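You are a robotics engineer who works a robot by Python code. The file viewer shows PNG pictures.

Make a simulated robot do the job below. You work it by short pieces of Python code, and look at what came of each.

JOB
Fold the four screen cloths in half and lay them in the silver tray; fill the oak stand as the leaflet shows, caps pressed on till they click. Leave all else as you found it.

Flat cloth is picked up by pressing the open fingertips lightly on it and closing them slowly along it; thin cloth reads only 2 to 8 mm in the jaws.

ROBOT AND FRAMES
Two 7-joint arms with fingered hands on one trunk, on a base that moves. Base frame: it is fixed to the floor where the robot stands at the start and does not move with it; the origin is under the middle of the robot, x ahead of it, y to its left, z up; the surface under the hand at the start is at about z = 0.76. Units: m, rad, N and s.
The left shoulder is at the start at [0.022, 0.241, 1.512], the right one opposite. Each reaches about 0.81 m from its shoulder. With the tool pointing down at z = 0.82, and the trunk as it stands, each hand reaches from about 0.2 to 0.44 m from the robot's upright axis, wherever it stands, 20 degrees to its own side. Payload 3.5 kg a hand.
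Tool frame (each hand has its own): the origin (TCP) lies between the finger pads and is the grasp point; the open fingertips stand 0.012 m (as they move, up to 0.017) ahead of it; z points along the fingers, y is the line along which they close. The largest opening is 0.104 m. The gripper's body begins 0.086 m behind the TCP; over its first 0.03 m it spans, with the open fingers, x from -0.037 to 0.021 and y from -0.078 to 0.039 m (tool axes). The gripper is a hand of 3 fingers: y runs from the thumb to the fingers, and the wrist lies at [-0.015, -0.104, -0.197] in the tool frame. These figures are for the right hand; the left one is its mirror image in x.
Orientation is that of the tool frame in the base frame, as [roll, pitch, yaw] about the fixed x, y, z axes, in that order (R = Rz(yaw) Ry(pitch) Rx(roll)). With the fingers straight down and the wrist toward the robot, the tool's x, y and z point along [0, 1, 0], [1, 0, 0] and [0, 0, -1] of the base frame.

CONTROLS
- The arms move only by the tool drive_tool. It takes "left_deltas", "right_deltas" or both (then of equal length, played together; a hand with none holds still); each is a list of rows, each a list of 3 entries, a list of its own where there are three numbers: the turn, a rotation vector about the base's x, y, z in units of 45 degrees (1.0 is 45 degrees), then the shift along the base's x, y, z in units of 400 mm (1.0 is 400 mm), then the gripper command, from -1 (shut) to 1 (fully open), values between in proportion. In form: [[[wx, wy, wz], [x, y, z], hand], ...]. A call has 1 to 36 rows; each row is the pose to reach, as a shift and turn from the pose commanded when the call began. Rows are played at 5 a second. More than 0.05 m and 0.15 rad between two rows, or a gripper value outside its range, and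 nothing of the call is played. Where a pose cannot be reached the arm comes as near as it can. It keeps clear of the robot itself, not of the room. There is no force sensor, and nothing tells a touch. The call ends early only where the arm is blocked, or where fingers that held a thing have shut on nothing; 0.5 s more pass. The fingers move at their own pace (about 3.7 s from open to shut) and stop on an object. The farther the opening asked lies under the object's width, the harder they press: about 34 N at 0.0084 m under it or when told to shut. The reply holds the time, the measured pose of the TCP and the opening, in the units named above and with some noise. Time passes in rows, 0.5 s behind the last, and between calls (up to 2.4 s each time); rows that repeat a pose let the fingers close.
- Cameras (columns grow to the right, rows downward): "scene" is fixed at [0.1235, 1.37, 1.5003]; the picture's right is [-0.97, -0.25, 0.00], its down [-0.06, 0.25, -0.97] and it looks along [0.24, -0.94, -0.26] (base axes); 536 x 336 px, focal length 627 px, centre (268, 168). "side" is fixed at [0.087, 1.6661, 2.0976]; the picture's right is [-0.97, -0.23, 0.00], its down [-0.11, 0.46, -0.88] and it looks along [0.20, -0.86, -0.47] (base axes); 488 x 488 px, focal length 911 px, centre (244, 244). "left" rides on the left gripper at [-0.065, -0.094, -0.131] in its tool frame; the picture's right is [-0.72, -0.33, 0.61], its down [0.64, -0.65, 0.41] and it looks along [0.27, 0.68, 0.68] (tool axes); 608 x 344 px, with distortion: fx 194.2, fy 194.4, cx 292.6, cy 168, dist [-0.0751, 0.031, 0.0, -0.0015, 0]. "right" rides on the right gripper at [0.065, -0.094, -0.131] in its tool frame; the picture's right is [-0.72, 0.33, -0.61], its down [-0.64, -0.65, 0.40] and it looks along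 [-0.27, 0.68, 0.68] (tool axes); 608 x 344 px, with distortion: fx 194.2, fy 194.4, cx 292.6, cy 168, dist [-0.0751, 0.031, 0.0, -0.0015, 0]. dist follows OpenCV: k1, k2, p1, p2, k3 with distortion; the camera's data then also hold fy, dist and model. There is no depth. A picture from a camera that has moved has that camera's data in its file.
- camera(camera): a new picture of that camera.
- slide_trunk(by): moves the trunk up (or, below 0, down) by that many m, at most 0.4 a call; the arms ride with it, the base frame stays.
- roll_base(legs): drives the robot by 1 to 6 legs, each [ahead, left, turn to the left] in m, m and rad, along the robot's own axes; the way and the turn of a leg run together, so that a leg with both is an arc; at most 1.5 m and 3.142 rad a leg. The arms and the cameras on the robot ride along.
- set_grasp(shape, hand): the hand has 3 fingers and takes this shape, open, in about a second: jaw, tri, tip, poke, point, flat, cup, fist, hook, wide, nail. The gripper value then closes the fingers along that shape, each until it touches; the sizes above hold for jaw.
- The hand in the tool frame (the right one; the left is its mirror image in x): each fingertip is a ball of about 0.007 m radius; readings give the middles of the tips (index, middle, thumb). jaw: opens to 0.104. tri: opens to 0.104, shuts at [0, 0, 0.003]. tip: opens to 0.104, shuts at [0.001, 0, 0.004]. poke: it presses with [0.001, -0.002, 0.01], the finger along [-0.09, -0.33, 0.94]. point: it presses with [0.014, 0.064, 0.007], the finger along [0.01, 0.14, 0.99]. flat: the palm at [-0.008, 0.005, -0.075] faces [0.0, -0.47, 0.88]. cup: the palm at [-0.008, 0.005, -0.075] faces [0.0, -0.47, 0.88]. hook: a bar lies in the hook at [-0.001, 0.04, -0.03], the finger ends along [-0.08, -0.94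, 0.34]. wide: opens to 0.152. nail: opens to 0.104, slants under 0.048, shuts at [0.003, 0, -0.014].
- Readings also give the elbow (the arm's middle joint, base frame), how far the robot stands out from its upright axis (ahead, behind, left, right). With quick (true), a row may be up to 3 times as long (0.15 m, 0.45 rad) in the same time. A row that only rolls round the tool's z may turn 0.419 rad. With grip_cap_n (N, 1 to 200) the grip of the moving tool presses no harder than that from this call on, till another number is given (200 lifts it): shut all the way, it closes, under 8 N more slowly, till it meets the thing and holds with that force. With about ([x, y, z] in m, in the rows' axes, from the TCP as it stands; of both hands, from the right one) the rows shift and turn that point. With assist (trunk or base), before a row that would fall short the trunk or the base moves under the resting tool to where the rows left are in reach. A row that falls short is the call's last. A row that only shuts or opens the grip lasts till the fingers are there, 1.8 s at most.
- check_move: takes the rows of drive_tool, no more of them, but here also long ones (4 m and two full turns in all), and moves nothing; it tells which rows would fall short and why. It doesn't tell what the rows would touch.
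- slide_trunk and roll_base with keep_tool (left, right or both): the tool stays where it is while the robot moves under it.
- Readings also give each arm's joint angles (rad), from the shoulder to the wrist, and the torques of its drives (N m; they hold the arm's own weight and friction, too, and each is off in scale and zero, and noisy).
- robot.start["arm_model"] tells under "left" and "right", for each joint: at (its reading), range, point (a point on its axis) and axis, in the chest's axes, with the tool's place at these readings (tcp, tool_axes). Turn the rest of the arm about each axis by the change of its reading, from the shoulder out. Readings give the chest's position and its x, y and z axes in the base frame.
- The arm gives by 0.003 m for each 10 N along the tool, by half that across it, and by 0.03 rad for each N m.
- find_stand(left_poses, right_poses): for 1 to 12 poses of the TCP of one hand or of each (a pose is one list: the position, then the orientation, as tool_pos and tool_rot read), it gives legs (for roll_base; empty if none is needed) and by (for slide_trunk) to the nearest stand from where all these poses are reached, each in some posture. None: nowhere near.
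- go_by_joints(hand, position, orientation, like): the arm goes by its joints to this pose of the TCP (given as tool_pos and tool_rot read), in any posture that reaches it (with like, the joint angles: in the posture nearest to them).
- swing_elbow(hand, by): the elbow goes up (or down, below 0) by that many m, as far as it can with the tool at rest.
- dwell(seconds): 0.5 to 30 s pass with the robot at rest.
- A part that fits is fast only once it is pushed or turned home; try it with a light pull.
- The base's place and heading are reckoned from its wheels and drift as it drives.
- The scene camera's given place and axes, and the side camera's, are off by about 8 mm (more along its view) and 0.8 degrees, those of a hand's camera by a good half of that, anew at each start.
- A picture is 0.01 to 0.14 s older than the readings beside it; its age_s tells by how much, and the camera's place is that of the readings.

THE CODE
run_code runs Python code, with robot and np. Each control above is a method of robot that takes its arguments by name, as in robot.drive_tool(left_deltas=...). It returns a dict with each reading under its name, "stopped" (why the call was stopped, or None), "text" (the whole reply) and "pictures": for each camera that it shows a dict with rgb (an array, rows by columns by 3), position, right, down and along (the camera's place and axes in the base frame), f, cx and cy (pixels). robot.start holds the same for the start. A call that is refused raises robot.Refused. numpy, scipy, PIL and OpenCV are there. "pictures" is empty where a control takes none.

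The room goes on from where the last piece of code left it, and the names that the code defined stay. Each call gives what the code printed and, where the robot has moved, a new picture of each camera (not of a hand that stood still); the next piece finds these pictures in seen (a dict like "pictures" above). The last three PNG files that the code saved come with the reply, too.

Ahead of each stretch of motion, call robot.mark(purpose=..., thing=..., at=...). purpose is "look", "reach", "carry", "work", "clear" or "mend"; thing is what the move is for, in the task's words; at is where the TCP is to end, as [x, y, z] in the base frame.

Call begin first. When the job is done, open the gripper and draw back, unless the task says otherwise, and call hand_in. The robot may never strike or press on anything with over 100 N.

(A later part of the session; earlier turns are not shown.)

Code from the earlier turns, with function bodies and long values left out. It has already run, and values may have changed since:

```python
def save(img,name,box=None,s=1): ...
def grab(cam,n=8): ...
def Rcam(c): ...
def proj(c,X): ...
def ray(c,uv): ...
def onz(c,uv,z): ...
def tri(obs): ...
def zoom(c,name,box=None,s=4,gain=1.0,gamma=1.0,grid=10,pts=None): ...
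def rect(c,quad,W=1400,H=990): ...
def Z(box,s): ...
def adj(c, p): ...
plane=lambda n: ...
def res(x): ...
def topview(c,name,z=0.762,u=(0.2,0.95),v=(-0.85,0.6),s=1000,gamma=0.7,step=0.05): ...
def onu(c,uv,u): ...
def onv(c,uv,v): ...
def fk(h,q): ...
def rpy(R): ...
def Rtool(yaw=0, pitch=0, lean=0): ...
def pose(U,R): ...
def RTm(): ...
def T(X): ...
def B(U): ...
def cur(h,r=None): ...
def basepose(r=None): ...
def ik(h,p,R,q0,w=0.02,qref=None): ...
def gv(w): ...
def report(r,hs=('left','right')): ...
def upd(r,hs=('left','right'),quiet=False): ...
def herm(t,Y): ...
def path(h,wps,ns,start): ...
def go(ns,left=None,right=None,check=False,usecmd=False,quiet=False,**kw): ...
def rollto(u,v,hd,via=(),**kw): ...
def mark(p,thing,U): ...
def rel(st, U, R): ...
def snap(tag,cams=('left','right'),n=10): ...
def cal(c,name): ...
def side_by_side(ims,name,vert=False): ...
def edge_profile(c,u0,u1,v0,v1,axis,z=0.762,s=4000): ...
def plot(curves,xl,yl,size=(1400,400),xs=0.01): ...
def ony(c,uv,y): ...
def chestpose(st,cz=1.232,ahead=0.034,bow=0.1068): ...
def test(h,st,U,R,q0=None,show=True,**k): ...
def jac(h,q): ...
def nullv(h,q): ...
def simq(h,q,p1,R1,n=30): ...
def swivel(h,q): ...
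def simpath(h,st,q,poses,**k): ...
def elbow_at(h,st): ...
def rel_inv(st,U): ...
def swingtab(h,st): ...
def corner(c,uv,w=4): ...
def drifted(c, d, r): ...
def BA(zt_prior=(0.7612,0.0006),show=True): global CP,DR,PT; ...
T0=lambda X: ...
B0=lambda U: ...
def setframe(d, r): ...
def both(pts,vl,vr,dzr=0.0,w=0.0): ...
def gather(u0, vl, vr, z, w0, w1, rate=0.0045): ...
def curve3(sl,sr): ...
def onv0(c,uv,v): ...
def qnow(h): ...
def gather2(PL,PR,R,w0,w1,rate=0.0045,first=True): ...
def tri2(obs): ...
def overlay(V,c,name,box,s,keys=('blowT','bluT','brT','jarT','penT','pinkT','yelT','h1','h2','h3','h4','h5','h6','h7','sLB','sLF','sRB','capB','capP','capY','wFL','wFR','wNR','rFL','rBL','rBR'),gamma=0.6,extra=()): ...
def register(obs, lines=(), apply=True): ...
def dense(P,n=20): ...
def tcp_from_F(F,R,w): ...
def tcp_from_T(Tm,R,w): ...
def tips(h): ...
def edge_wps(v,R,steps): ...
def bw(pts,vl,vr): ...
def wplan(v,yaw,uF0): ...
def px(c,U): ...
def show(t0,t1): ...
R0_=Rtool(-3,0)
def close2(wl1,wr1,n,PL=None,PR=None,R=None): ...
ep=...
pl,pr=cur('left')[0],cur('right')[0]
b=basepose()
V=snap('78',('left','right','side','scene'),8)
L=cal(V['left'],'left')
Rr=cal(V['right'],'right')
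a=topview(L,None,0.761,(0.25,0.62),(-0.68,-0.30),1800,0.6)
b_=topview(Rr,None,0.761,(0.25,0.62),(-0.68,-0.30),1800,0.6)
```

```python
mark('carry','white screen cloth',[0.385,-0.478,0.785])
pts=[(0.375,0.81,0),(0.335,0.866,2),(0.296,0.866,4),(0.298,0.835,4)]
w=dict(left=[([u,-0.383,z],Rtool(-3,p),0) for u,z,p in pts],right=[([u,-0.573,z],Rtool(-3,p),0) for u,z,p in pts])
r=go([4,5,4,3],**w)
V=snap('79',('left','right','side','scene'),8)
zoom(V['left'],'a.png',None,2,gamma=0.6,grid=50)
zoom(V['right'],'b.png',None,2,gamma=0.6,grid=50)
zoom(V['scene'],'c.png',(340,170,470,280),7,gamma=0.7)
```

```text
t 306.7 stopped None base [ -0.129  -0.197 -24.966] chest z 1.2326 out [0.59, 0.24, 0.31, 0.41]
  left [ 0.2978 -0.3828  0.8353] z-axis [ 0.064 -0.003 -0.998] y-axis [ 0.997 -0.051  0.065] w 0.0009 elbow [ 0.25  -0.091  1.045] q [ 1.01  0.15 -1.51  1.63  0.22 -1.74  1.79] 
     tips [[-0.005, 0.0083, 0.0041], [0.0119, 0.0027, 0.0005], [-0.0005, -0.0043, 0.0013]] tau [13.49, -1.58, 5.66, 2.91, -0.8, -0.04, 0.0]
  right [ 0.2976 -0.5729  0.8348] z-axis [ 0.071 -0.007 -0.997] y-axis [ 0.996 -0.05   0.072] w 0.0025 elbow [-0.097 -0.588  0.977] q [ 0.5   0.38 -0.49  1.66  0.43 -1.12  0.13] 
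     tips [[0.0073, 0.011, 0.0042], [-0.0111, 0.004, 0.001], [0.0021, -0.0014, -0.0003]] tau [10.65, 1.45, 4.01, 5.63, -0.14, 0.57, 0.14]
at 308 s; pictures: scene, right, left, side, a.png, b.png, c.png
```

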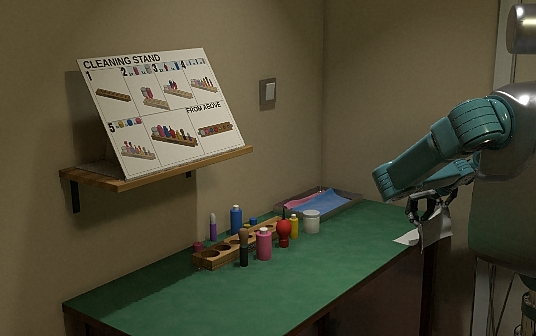

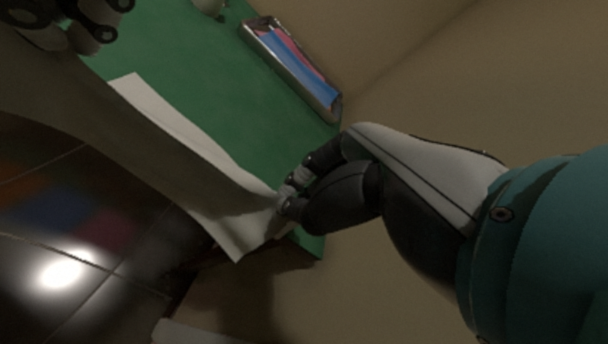

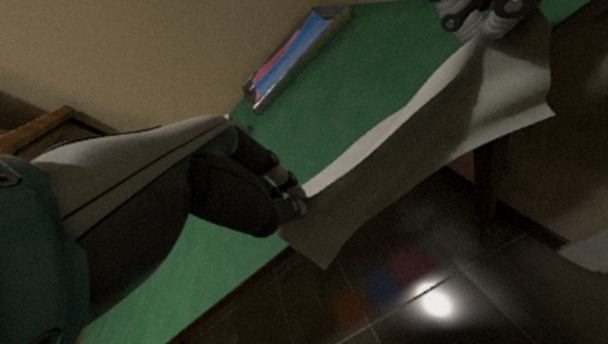

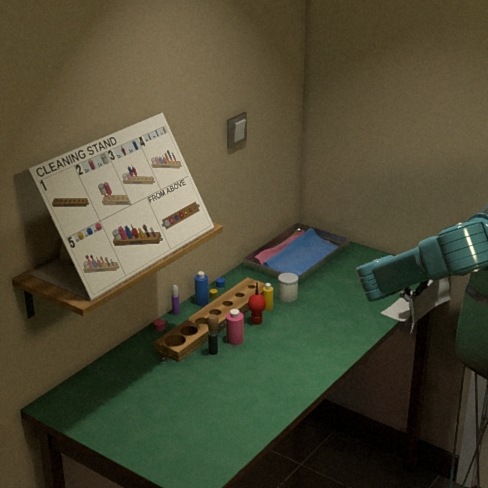

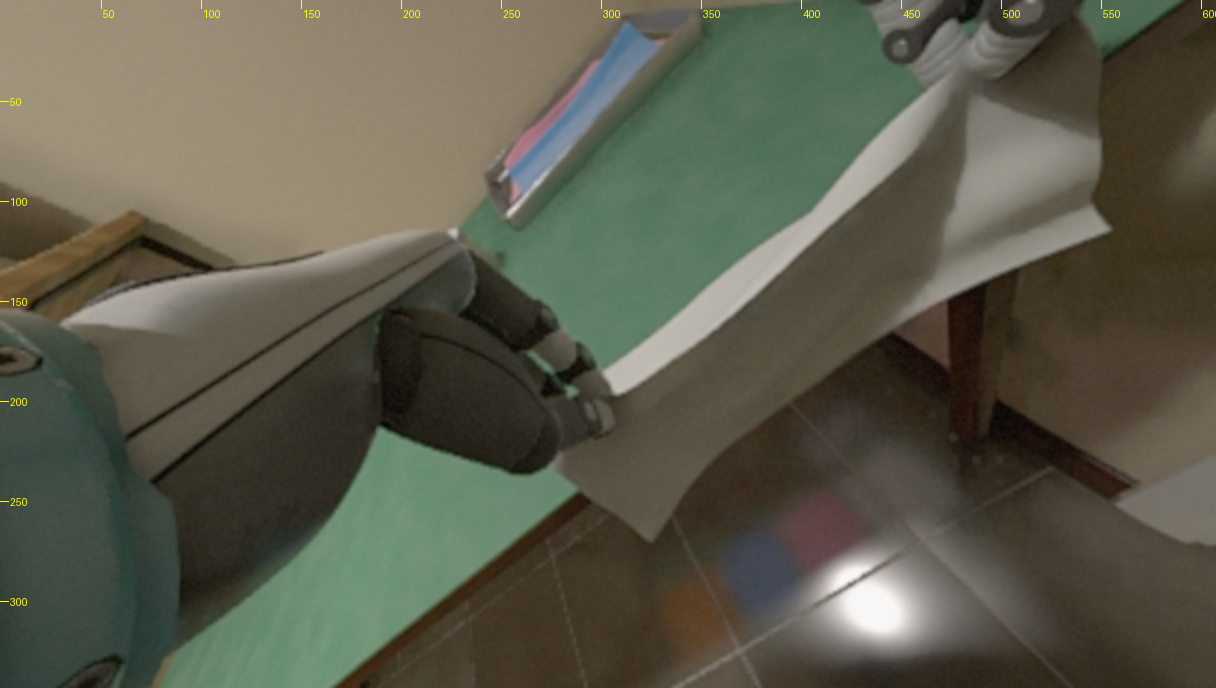

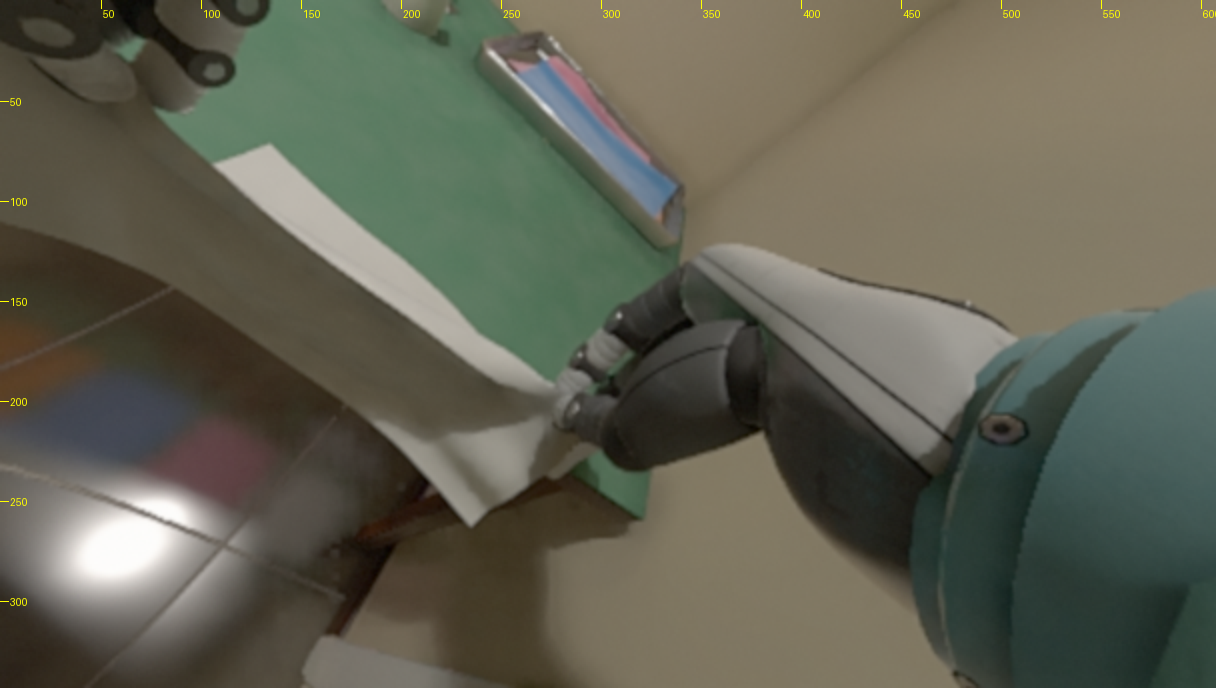

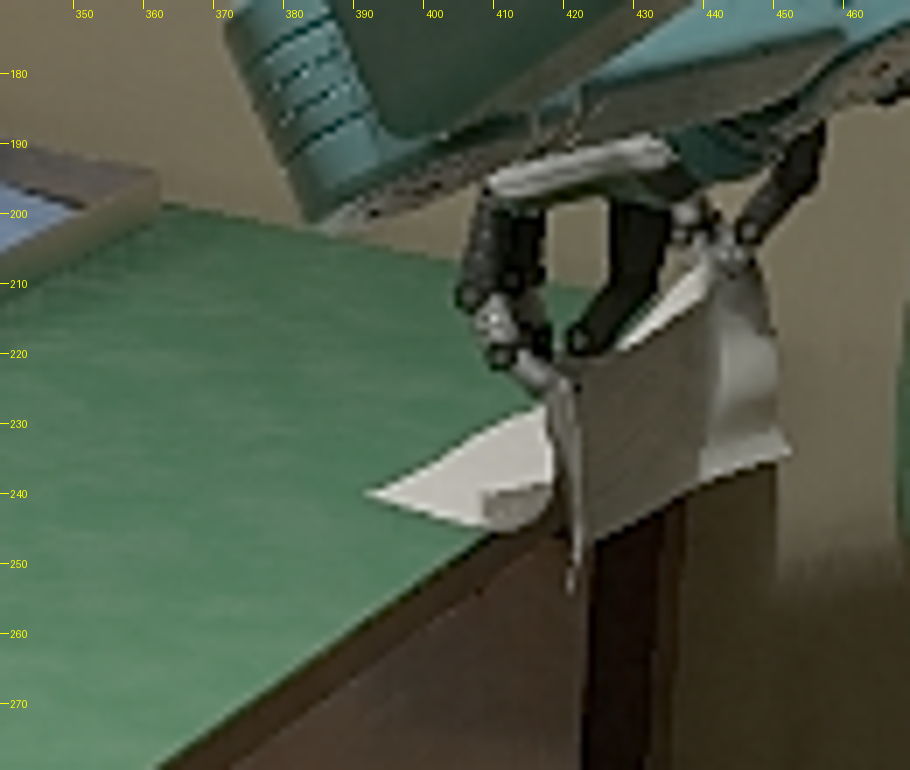

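```python
L=cal(V['left'],'left'); Rr=cal(V['right'],'right'); S=cal(V['side'],'side'); C=cal(V['scene'],'scene')
print('near R',tri2([(L,(555,115),0),(Rr,(235.5,262.5),0)]),tri2([(L,(555,115),0),(Rr,(235.5,262.5),0),(C,(452.5,234.5),1)]))
print('near L',tri2([(L,(326,270),0),(C,(421,254.3),1)]))
print('far L',T(onz(Rr,(134.5,72),0.7615)).round(4),T0(onz(C,(391.5,240),0.7615)).round(4))
print('edge mid',tri2([(L,(400,200),0),(Rr,(130,170),0)]))
zoom(V['side'],'a.png',(360,250,480,350),8,gamma=0.7)
a=topview(Rr,None,0.761,(0.25,0.45),(-0.68,-0.30),3000,0.6,step=0.02); b_=topview(L,None,0.761,(0.25,0.45),(-0.68,-0.30),3000,0.6,step=0.02)
side_by_side([a,b_],'b.png',vert=True)
```

```text
near R (array([ 0.2644, -0.5904,  0.7374]), [np.float64(0.0001), np.float64(0.0001)]) (array([ 0.2636, -0.589 ,  0.7401]), [np.float64(0.0004), np.float64(0.0003), np.float64(0.0003)])
near L (array([ 0.2678, -0.3475,  0.7516]), [np.float64(0.0004), np.float64(0.0004)])
far L [ 0.3773 -0.3712  0.7615] [ 0.3797 -0.3761  0.7615]
edge mid (array([ 0.2745, -0.4534,  0.7691]), [np.float64(0.002), np.float64(0.002)])
at 308 s; pictures: a.png, b.png
```

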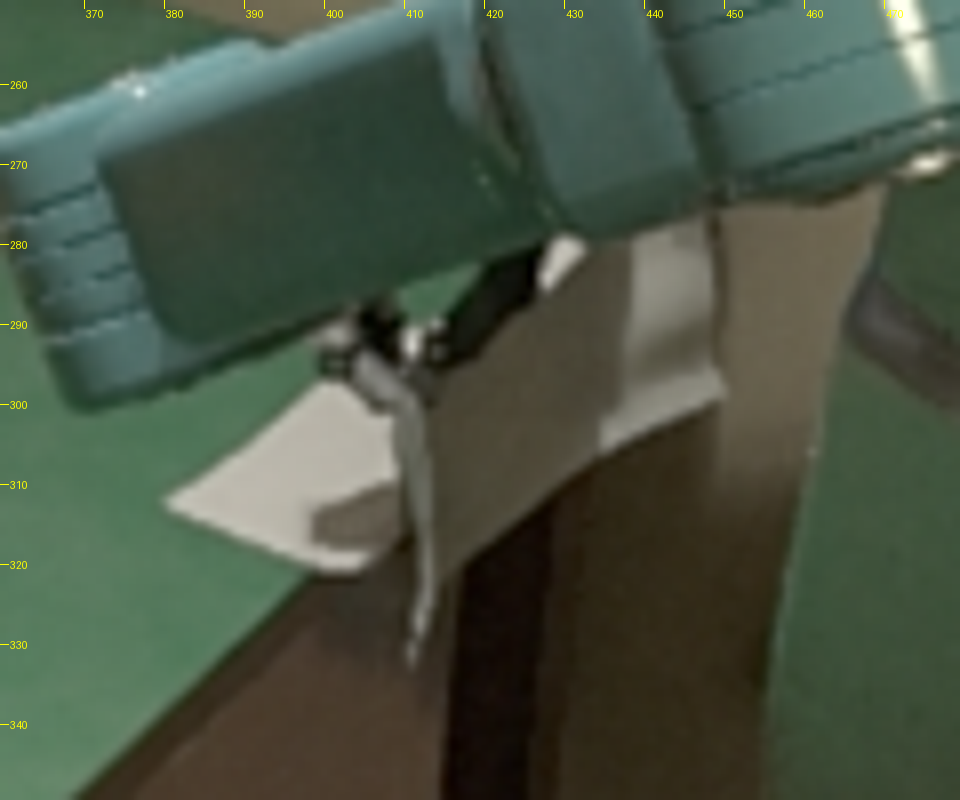

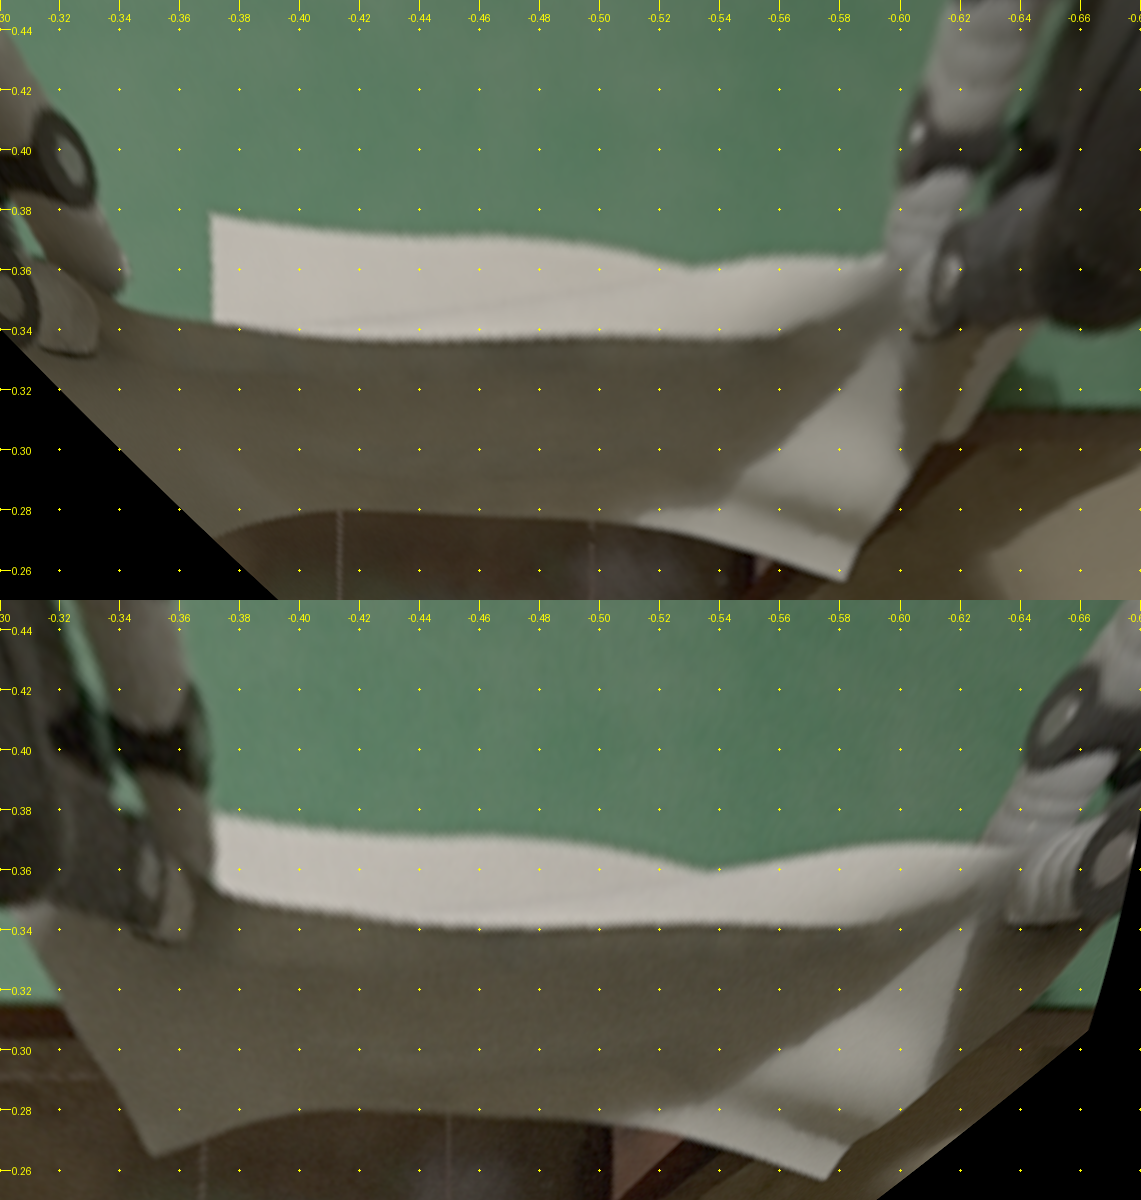

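```python
w=dict(left=[([0.332,-0.383,0.817],Rtool(-3,6),0),([0.362,-0.383,0.799],Rtool(-3,8),0),([0.379,-0.383,0.789],Rtool(-3,10),0)],
       right=[([0.336,-0.573,0.815],Rtool(-3,6),0),([0.371,-0.573,0.798],Rtool(-3,8),0),([0.392,-0.573,0.789],Rtool(-3,10),0)])
r=go([3,3,4],**w)
V=snap('80',('left','right','side','scene'),8)
zoom(V['left'],'a.png',None,2,gamma=0.6,grid=50)
zoom(V['right'],'b.png',None,2,gamma=0.6,grid=50)
zoom(V['side'],'c.png',(350,250,470,350),8,gamma=0.7)
```

```text
t 313.2 stopped None base [ -0.129  -0.197 -24.966] chest z 1.2327 out [0.68, 0.24, 0.32, 0.35]
  left [ 0.3789 -0.3833  0.789 ] z-axis [ 0.175 -0.011 -0.984] y-axis [ 0.983 -0.051  0.176] w 0.0009 elbow [ 0.25  -0.092  1.045] q [ 1.02  0.14 -1.56  1.32  0.12 -1.46  1.78] 
     tips [[-0.005, 0.0083, 0.0041], [0.0119, 0.0027, 0.0005], [-0.0005, -0.0043, 0.0013]] tau [15.61, -0.58, 5.67, 2.63, -0.74, -0.11, -0.06]
  right [ 0.3921 -0.5729  0.7892] z-axis [ 0.167 -0.007 -0.986] y-axis [ 0.984 -0.055  0.167] w 0.0025 elbow [-0.022 -0.555  0.996] q [ 0.7   0.17 -0.55  1.1   0.42 -0.74  0.  ] 
     tips [[0.0073, 0.011, 0.0042], [-0.0111, 0.004, 0.001], [0.0021, -0.0014, -0.0003]] tau [13.86, -0.29, 3.08, 5.93, -0.07, 0.73, 0.09]
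at 313 s; pictures: scene, right, left, side, a.png, b.png, c.png
```

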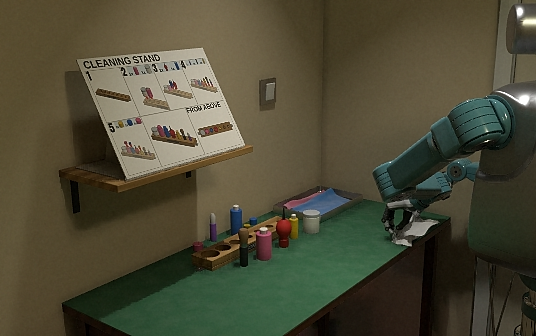

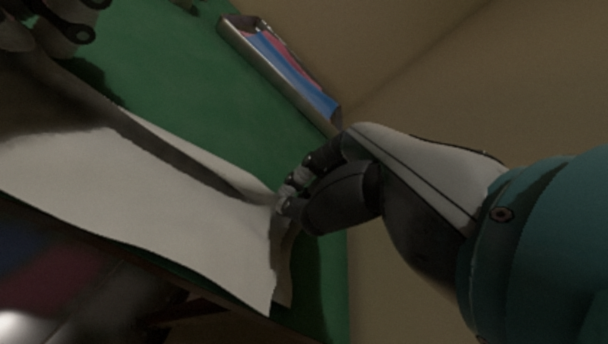

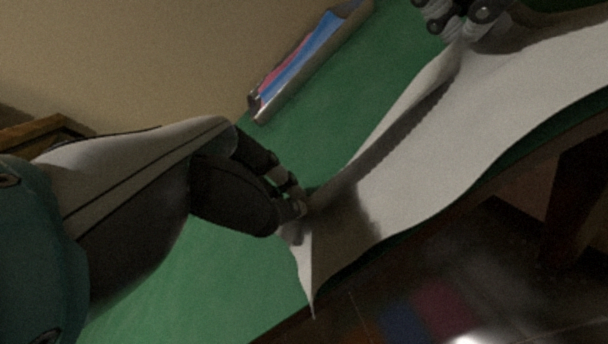

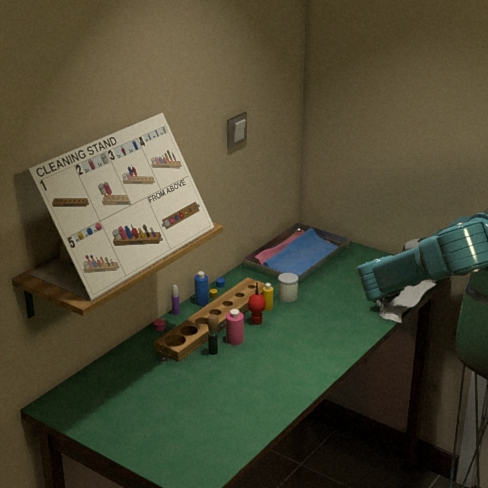

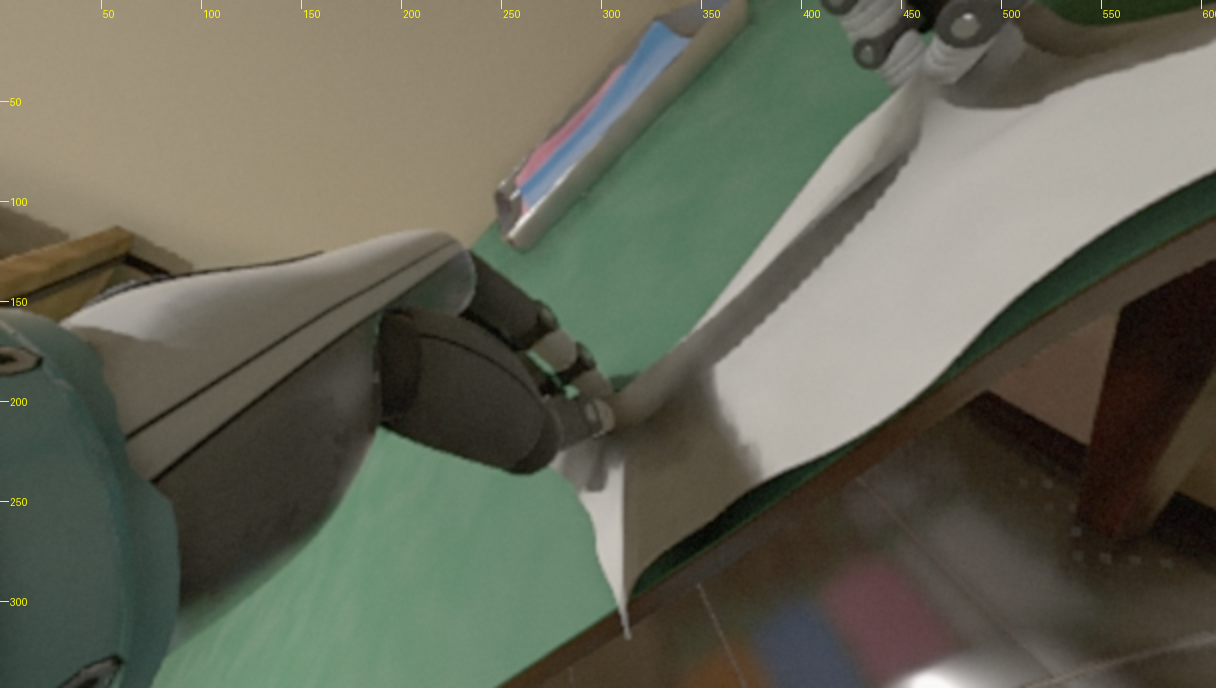

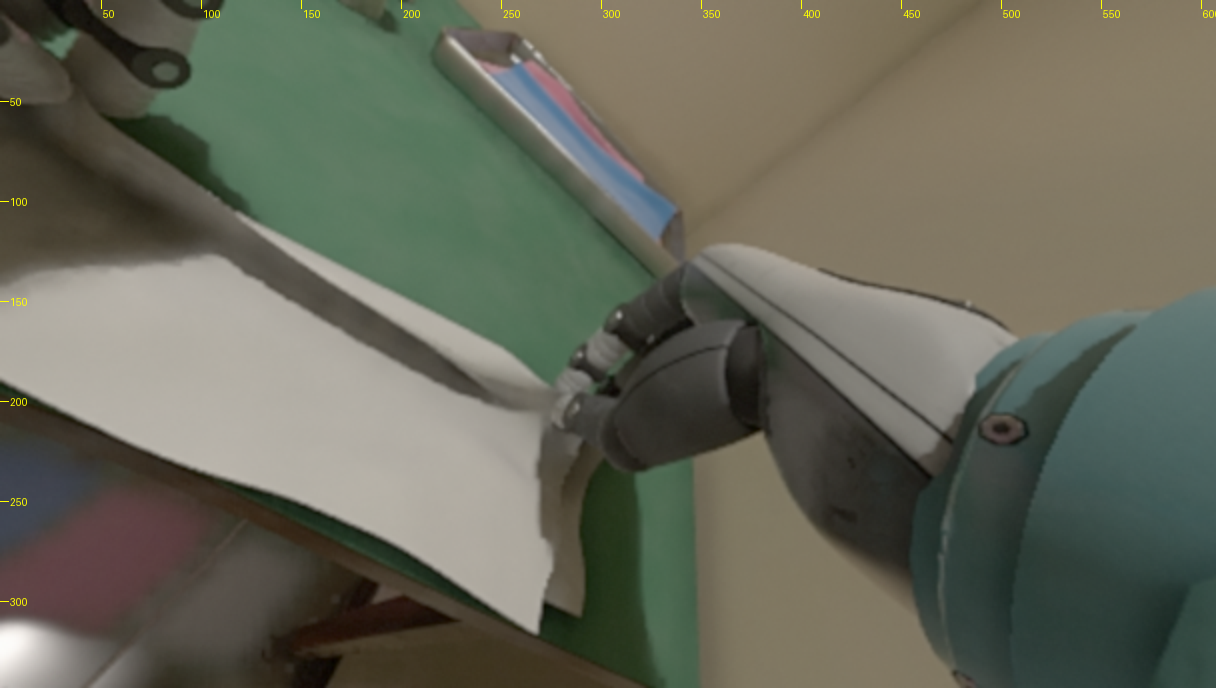

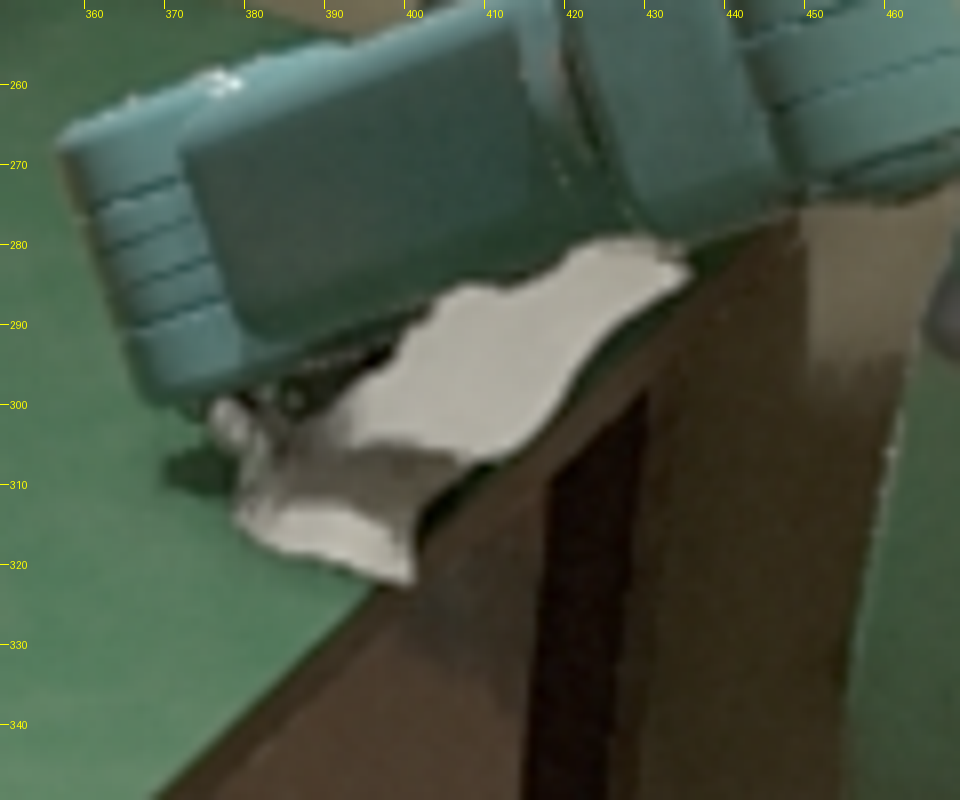

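```python
L=cal(V['left'],'left'); Rr=cal(V['right'],'right'); S=cal(V['side'],'side'); C=cal(V['scene'],'scene')
print('near L',tri2([(L,(314,319),0),(S,(401.5,322.7),1)]))
print('near R',tri2([(Rr,(269,316.5),0),(S,(436,283.3),1)]))
print('loop R',T(onz(Rr,(290,308),0.763)).round(4))
def curve_tri(c1,pts1,c2,pts2):
    # for every pixel of curve 1, the crossing with curve 2
    P2=np.array(pts2,float); t=np.linspace(0,len(P2)-1,400); Q=np.c_[np.interp(t,np.arange(len(P2)),P2[:,0]),np.interp(t,np.arange(len(P2)),P2[:,1])]
    for uv in pts1:
        best=min((( sum(e),X) for X,e in (tri2([(c1[0],uv,c1[1]),(c2[0],q,c2[1])]) for q in Q[::2])),key=lambda x:x[0])
        print(uv,best[1],round(best[0],4))
eS=[(401.5,322.7),(401.5,314),(403,311),(406.5,308),(412,306.5),(416,304),(419.5,299.5),(422,294),(426,289.5),(431,286),(436,283.3)]
curve_tri((L,0),[(320,287),(350,264),(380,241),(420,223),(460,197),(500,158),(550,117),(600,88)],(S,1),eS)
curve_tri((Rr,0),[(5,192),(50,212),(100,234),(150,252),(200,274),(240,297)],(S,1),eS)
```

```text
near L (array([ 0.3034, -0.357 ,  0.7657]), [np.float64(0.0012), np.float64(0.0012)])
near R (array([ 0.3139, -0.5955,  0.7712]), [np.float64(0.001), np.float64(0.001)])
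loop R [ 0.3265 -0.6198  0.763 ]
(320, 287) [ 0.3132 -0.3774  0.7804] 0.0
(350, 264) [ 0.3223 -0.3963  0.7627] 0.0
(380, 241) [ 0.3182 -0.4245  0.7733] 0.0
(420, 223) [ 0.3158 -0.4497  0.7664] 0.0
(460, 197) [ 0.3141 -0.4758  0.767 ] 0.0
(500, 158) [ 0.3082 -0.4942  0.7905] 0.0
(550, 117) [ 0.3133 -0.5222  0.7848] 0.0
(600, 88) [ 0.3152 -0.5411  0.7804] 0.0002
(5, 192) [ 0.3156 -0.4437  0.7681] 0.0002
(50, 212) [ 0.3154 -0.459   0.7652] 0.0
(100, 234) [ 0.3156 -0.4815  0.765 ] 0.0
(150, 252) [ 0.3131 -0.5069  0.7833] 0.0
(200, 274) [ 0.3151 -0.536   0.7812] 0.0002
(240, 297) [ 0.3142 -0.5665  0.778 ] 0.0002
at 313 s; pictures: none, as the robot has not moved
```

```python
w=dict(left=[([0.369,-0.383,0.791],Rtool(-3,11),0)],right=[([0.380,-0.573,0.791],Rtool(-3,11),0)])
r=go([4],**w)
V=snap('81',('left','right','side'),6)
zoom(V['left'],'a.png',None,2,gamma=0.6,grid=50)
zoom(V['right'],'b.png',None,2,gamma=0.6,grid=50)
zoom(V['side'],'c.png',(350,250,470,350),8,gamma=0.7)
```

```text
t 314.6 stopped None base [ -0.128  -0.197 -24.966] chest z 1.2327 out [0.66, 0.24, 0.31, 0.36]
  left [ 0.3691 -0.3828  0.7909] z-axis [ 0.196 -0.008 -0.981] y-axis [ 0.979 -0.051  0.196] w 0.0009 elbow [ 0.248 -0.093  1.042] q [ 1.    0.14 -1.57  1.35  0.09 -1.5   1.8 ] 
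     tips [[-0.005, 0.0083, 0.0041], [0.0119, 0.0027, 0.0005], [-0.0005, -0.0043, 0.0013]] tau [14.96, -0.74, 5.39, 2.67, -0.7, -0.18, -0.05]
  right [ 0.3803 -0.5731  0.7911] z-axis [ 0.196 -0.009 -0.981] y-axis [ 0.979 -0.053  0.196] w 0.0025 elbow [-0.04  -0.558  0.987] q [ 0.64  0.21 -0.53  1.19  0.41 -0.74  0.02] 
     tips [[0.0073, 0.011, 0.0042], [-0.0111, 0.004, 0.001], [0.0021, -0.0014, -0.0003]] tau [13.18, 0.8, 3.55, 5.83, -0.15, 0.69, 0.03]
at 315 s; pictures: scene, right, left, side, a.png, b.png, c.png
```

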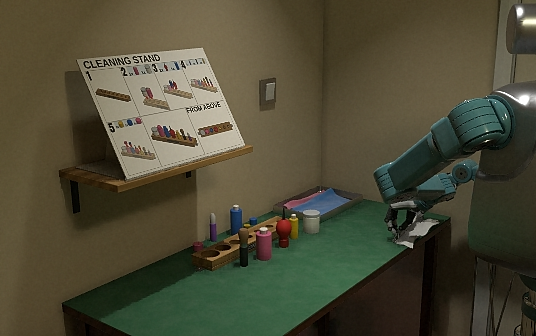

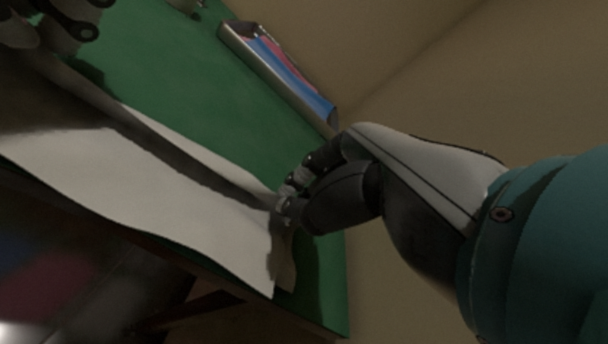

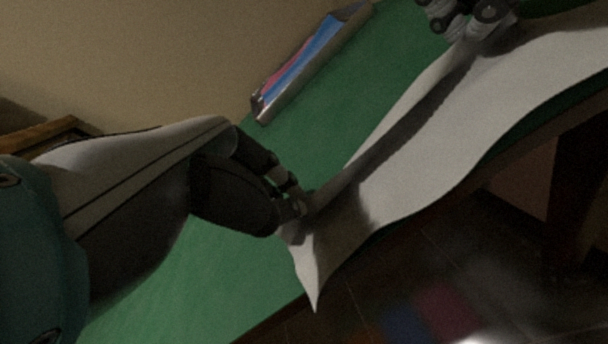

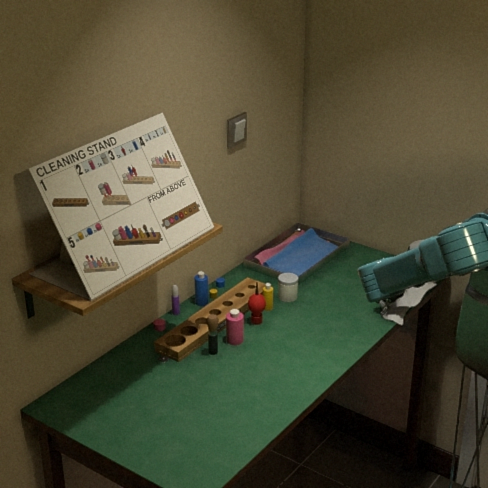

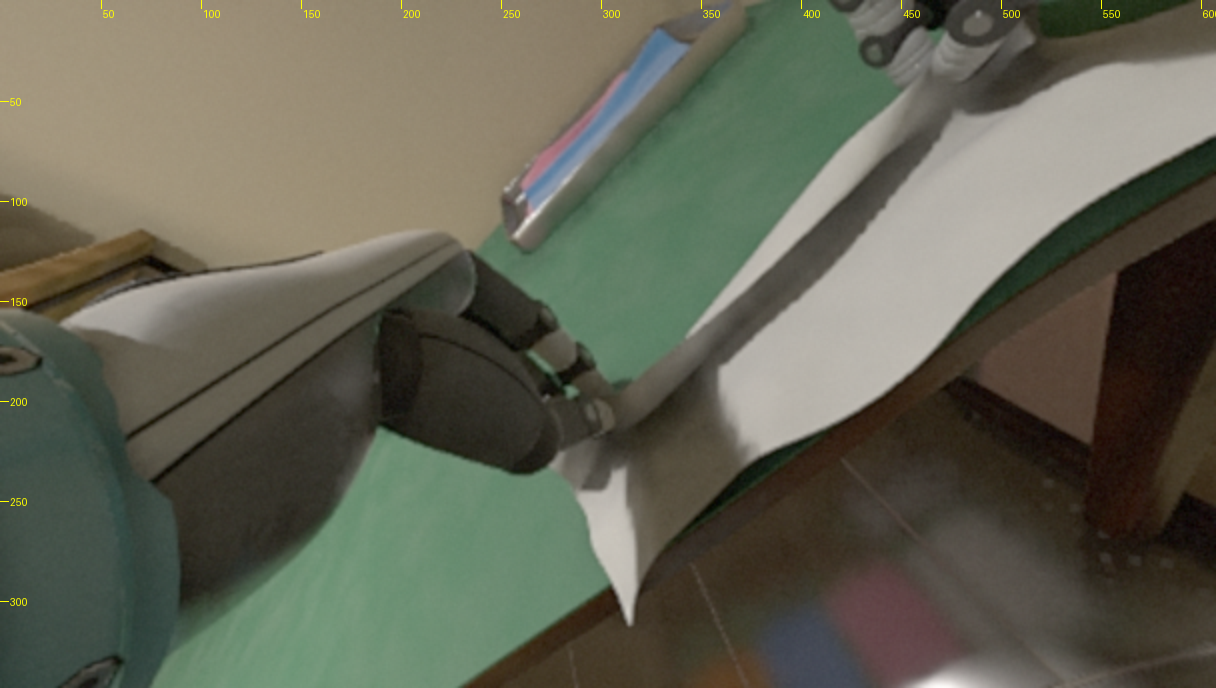

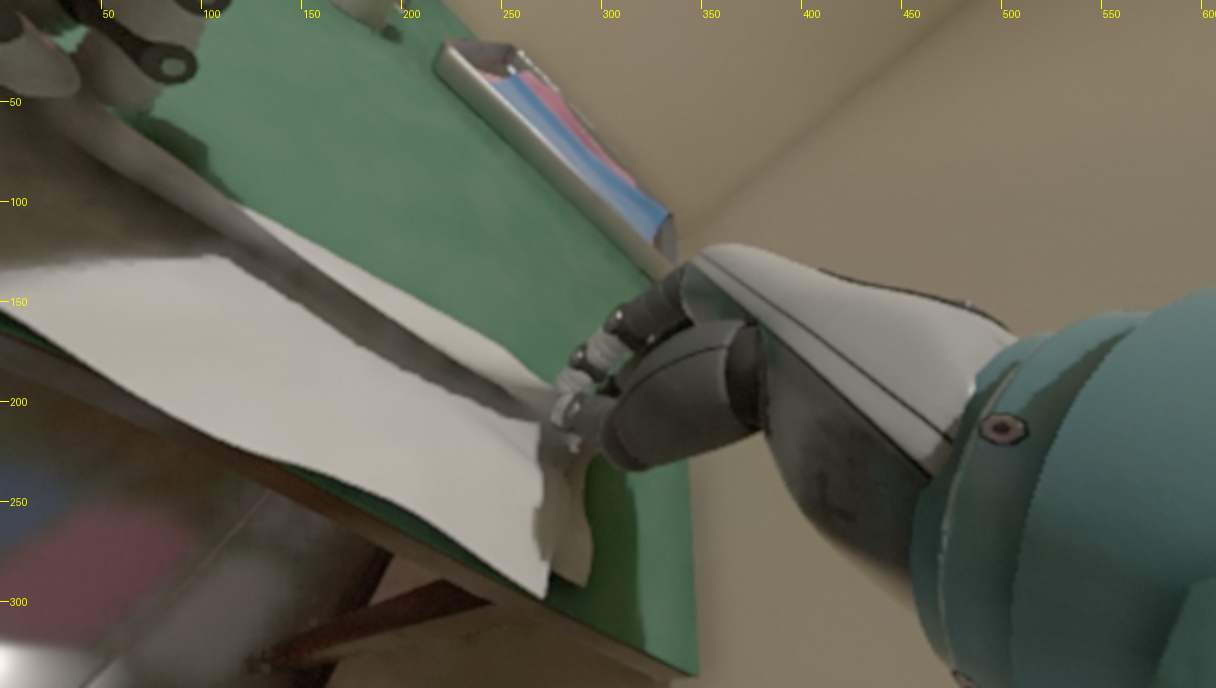

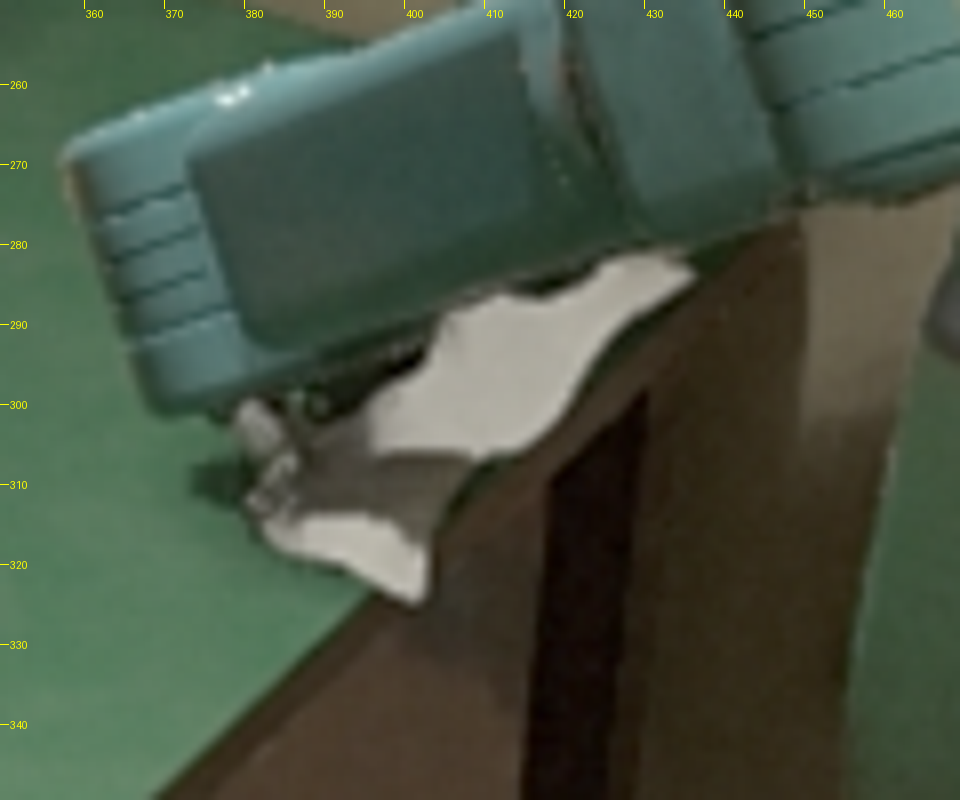

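```python
mark('reach','white screen cloth',[0.305,-0.475,0.775])
def wp(v,yaw,u0):
    return [([u0-0.001,v[0],0.796],Rtool(-3,11),0.022),([u0-0.012,v[0],0.826],Rtool(-3,15),0.04),([0.315,(v[0]+v[1])/2,0.826],Rtool(yaw*0.7,30),0.055),([0.288,v[1],0.785],Rtool(yaw,48),0.056)]
w=dict(left=wp((-0.383,-0.378),-9,0.369),right=wp((-0.573,-0.568),-4,0.380))
go([4,3,4,5],check=True,**w)
r=go([4,3,4,5],**w)
print(tips('left'),tips('right'))
V=snap('82',('left','right','side','scene'),8)
zoom(V['left'],'a.png',(250,0,608,300),3,gamma=0.6,grid=20)
zoom(V['right'],'b.png',(0,0,358,300),3,gamma=0.6,grid=20)
zoom(V['side'],'c.png',(350,250,470,350),8,gamma=0.7)
```

```text
every row is in reach
left fingertips at the last pose, as now bent (base frame): [[0.138, -0.465, 0.788], [0.142, -0.447, 0.786], [0.132, -0.455, 0.781]]
right fingertips at the last pose, as now bent (base frame): [[0.079, -0.631, 0.79], [0.066, -0.645, 0.787], [0.068, -0.631, 0.785]]
t 318.7 stopped None base [ -0.129  -0.197 -24.966] chest z 1.2332 out [0.57, 0.24, 0.3, 0.4]
  left [ 0.2878 -0.3783  0.7853] z-axis [ 0.732 -0.116 -0.671] y-axis [ 0.663 -0.107  0.741] w 0.0549 elbow [ 0.168 -0.106  0.982] q [ 0.74 -0.02 -1.87  1.21 -0.67 -1.8   2.06] 
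     tips [[-0.0061, 0.0351, 0.004], [0.0109, 0.035, 0.0042], [-0.0005, -0.0363, 0.003]] tau [9.55, -2.27, 4.0, 2.85, -0.89, -0.26, 0.07]
  right [ 0.287  -0.5678  0.7851] z-axis [ 0.738 -0.056 -0.673] y-axis [ 0.671 -0.045  0.74 ] w 0.0524 elbow [-0.188 -0.538  0.944] q [ 0.12  0.35 -0.44  1.41  0.3   0.19  0.03] 
     tips [[0.0057, 0.0349, 0.0045], [-0.0111, 0.0334, 0.004], [-0.0001, -0.0344, 0.0036]] tau [7.36, 1.33, 2.31, 5.5, 0.04, 0.92, 0.16]
[[ 0.3131 -0.3885  0.8086]
 [ 0.3158 -0.3718  0.8084]
 [ 0.2659 -0.3753  0.7564]] [[ 0.3141 -0.5639  0.8079]
 [ 0.3115 -0.5806  0.8072]
 [ 0.2665 -0.5665  0.7572]]
at 319 s; pictures: scene, right, left, side, a.png, b.png, c.png
```

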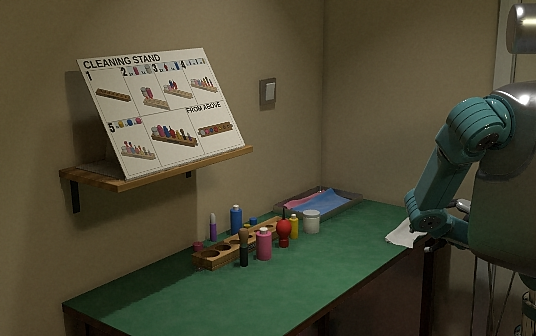

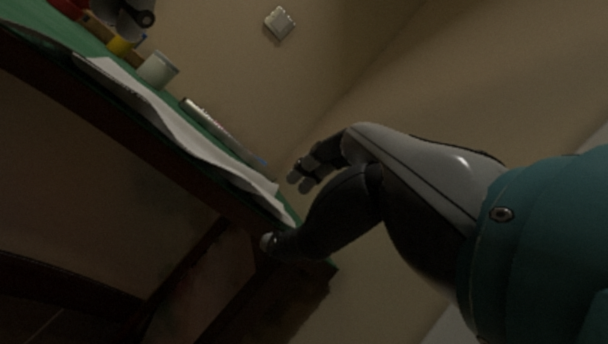

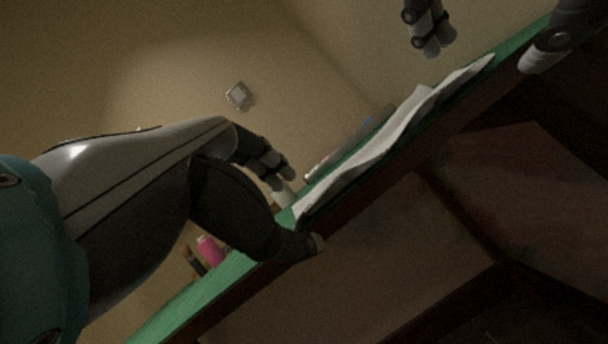

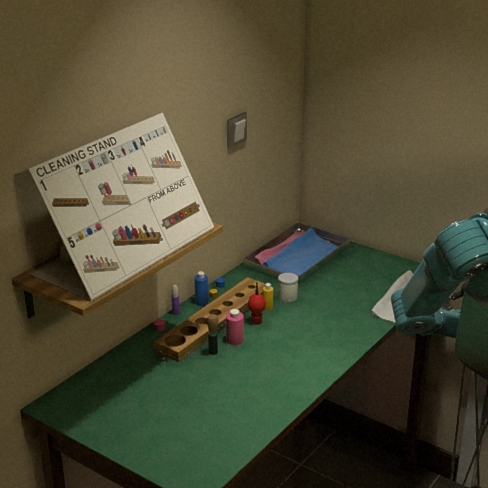

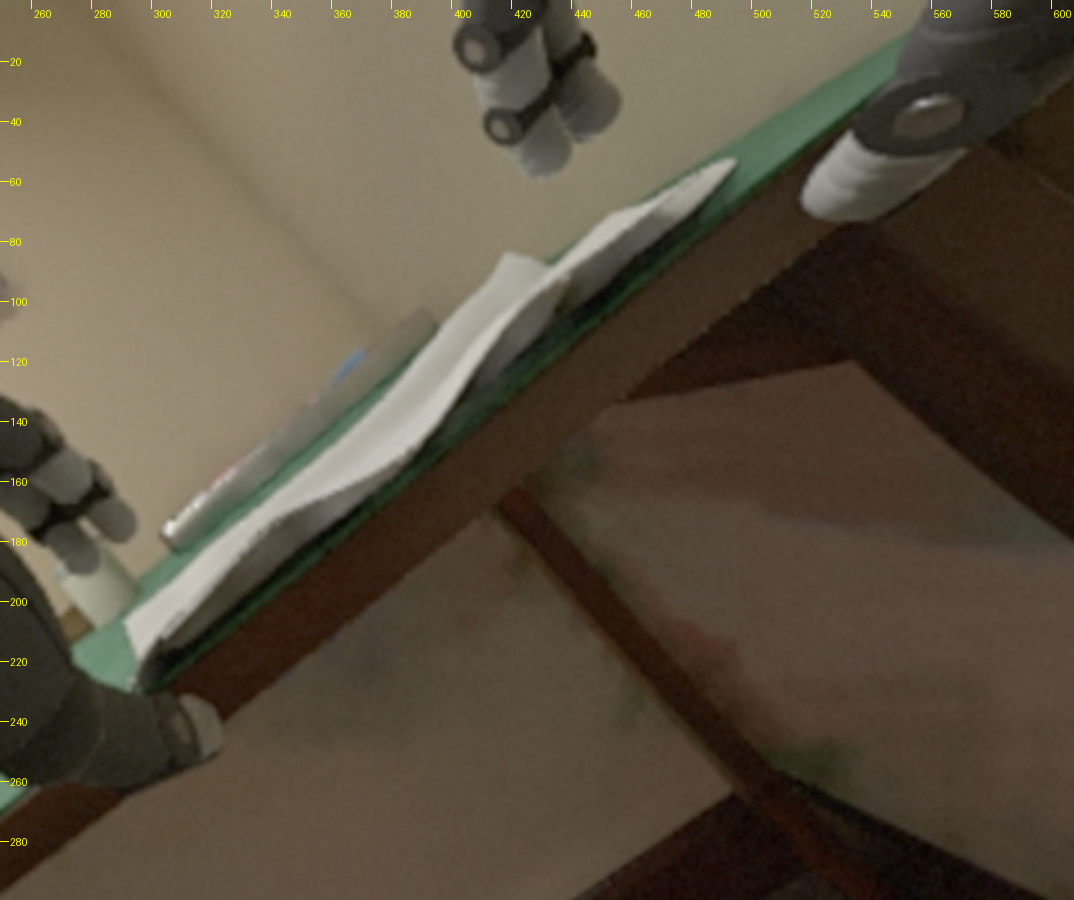

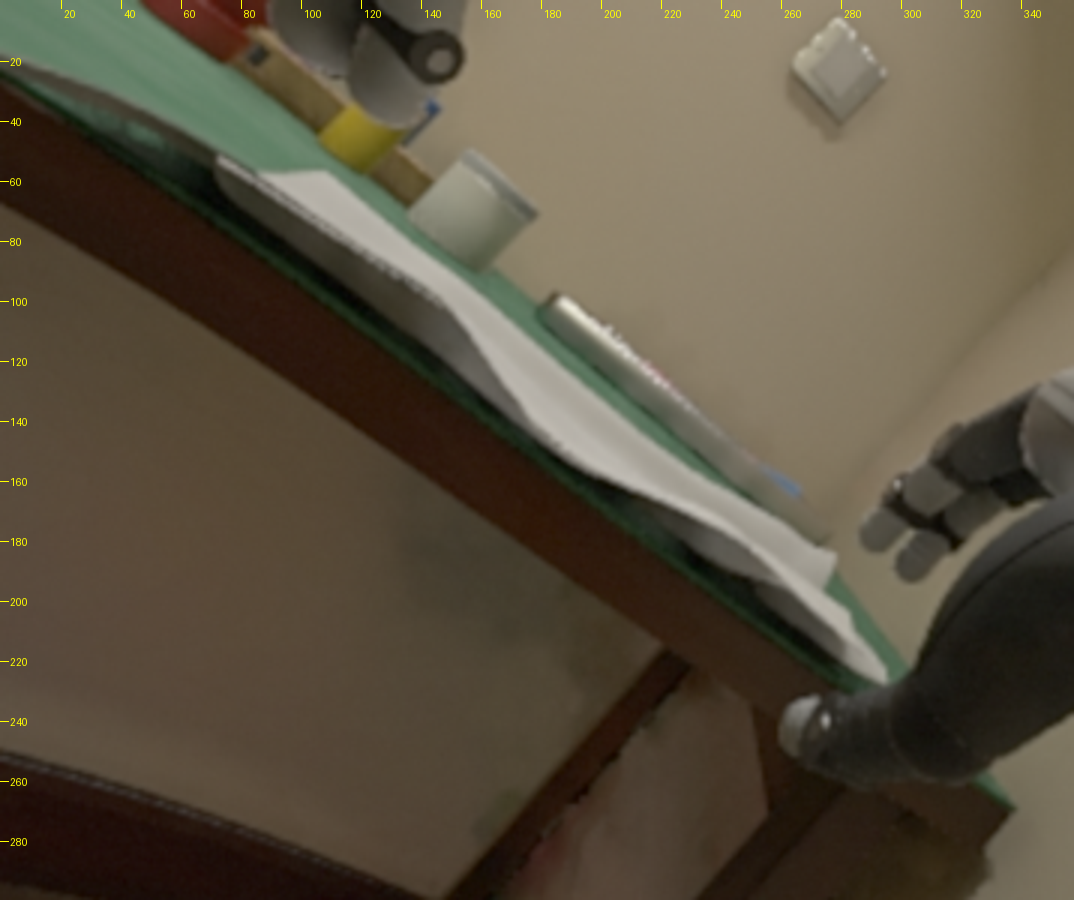

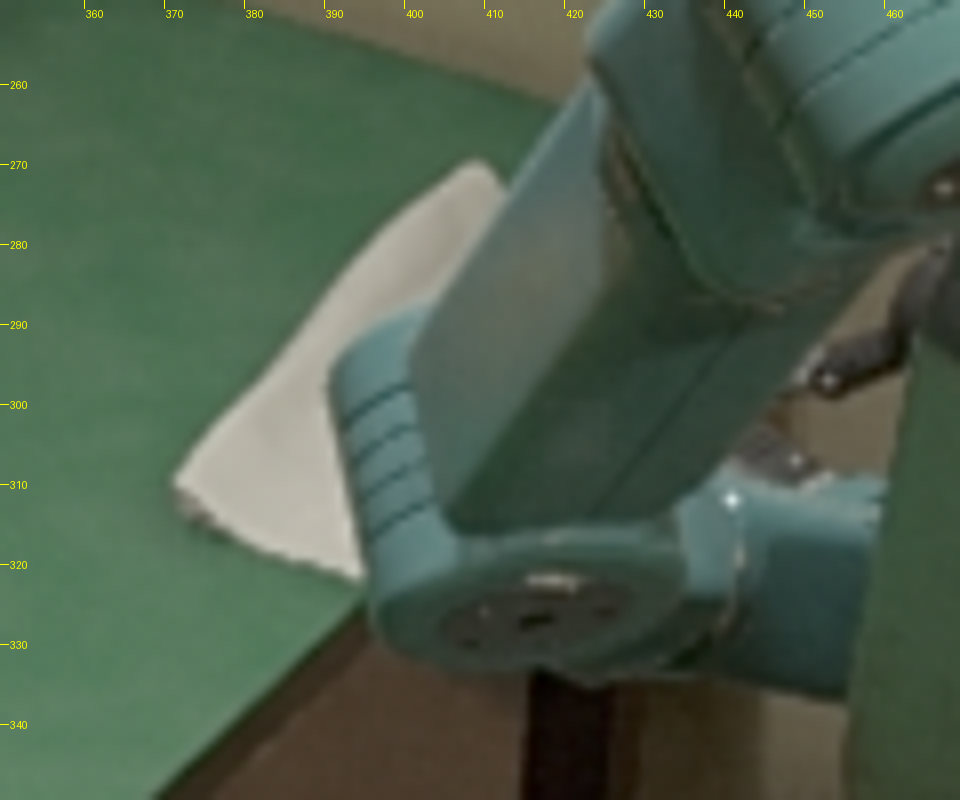

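```python
V=snap('82b',('left','right'),16)
zoom(V['left'],'a.png',(280,120,410,245),8,gamma=0.55,grid=10)
zoom(V['left'],'b.png',(380,40,510,160),8,gamma=0.55,grid=10)
zoom(V['right'],'c.png',(160,120,310,245),8,gamma=0.55,grid=10)
```

```text
at 319 s; pictures: a.png, b.png, c.png
```

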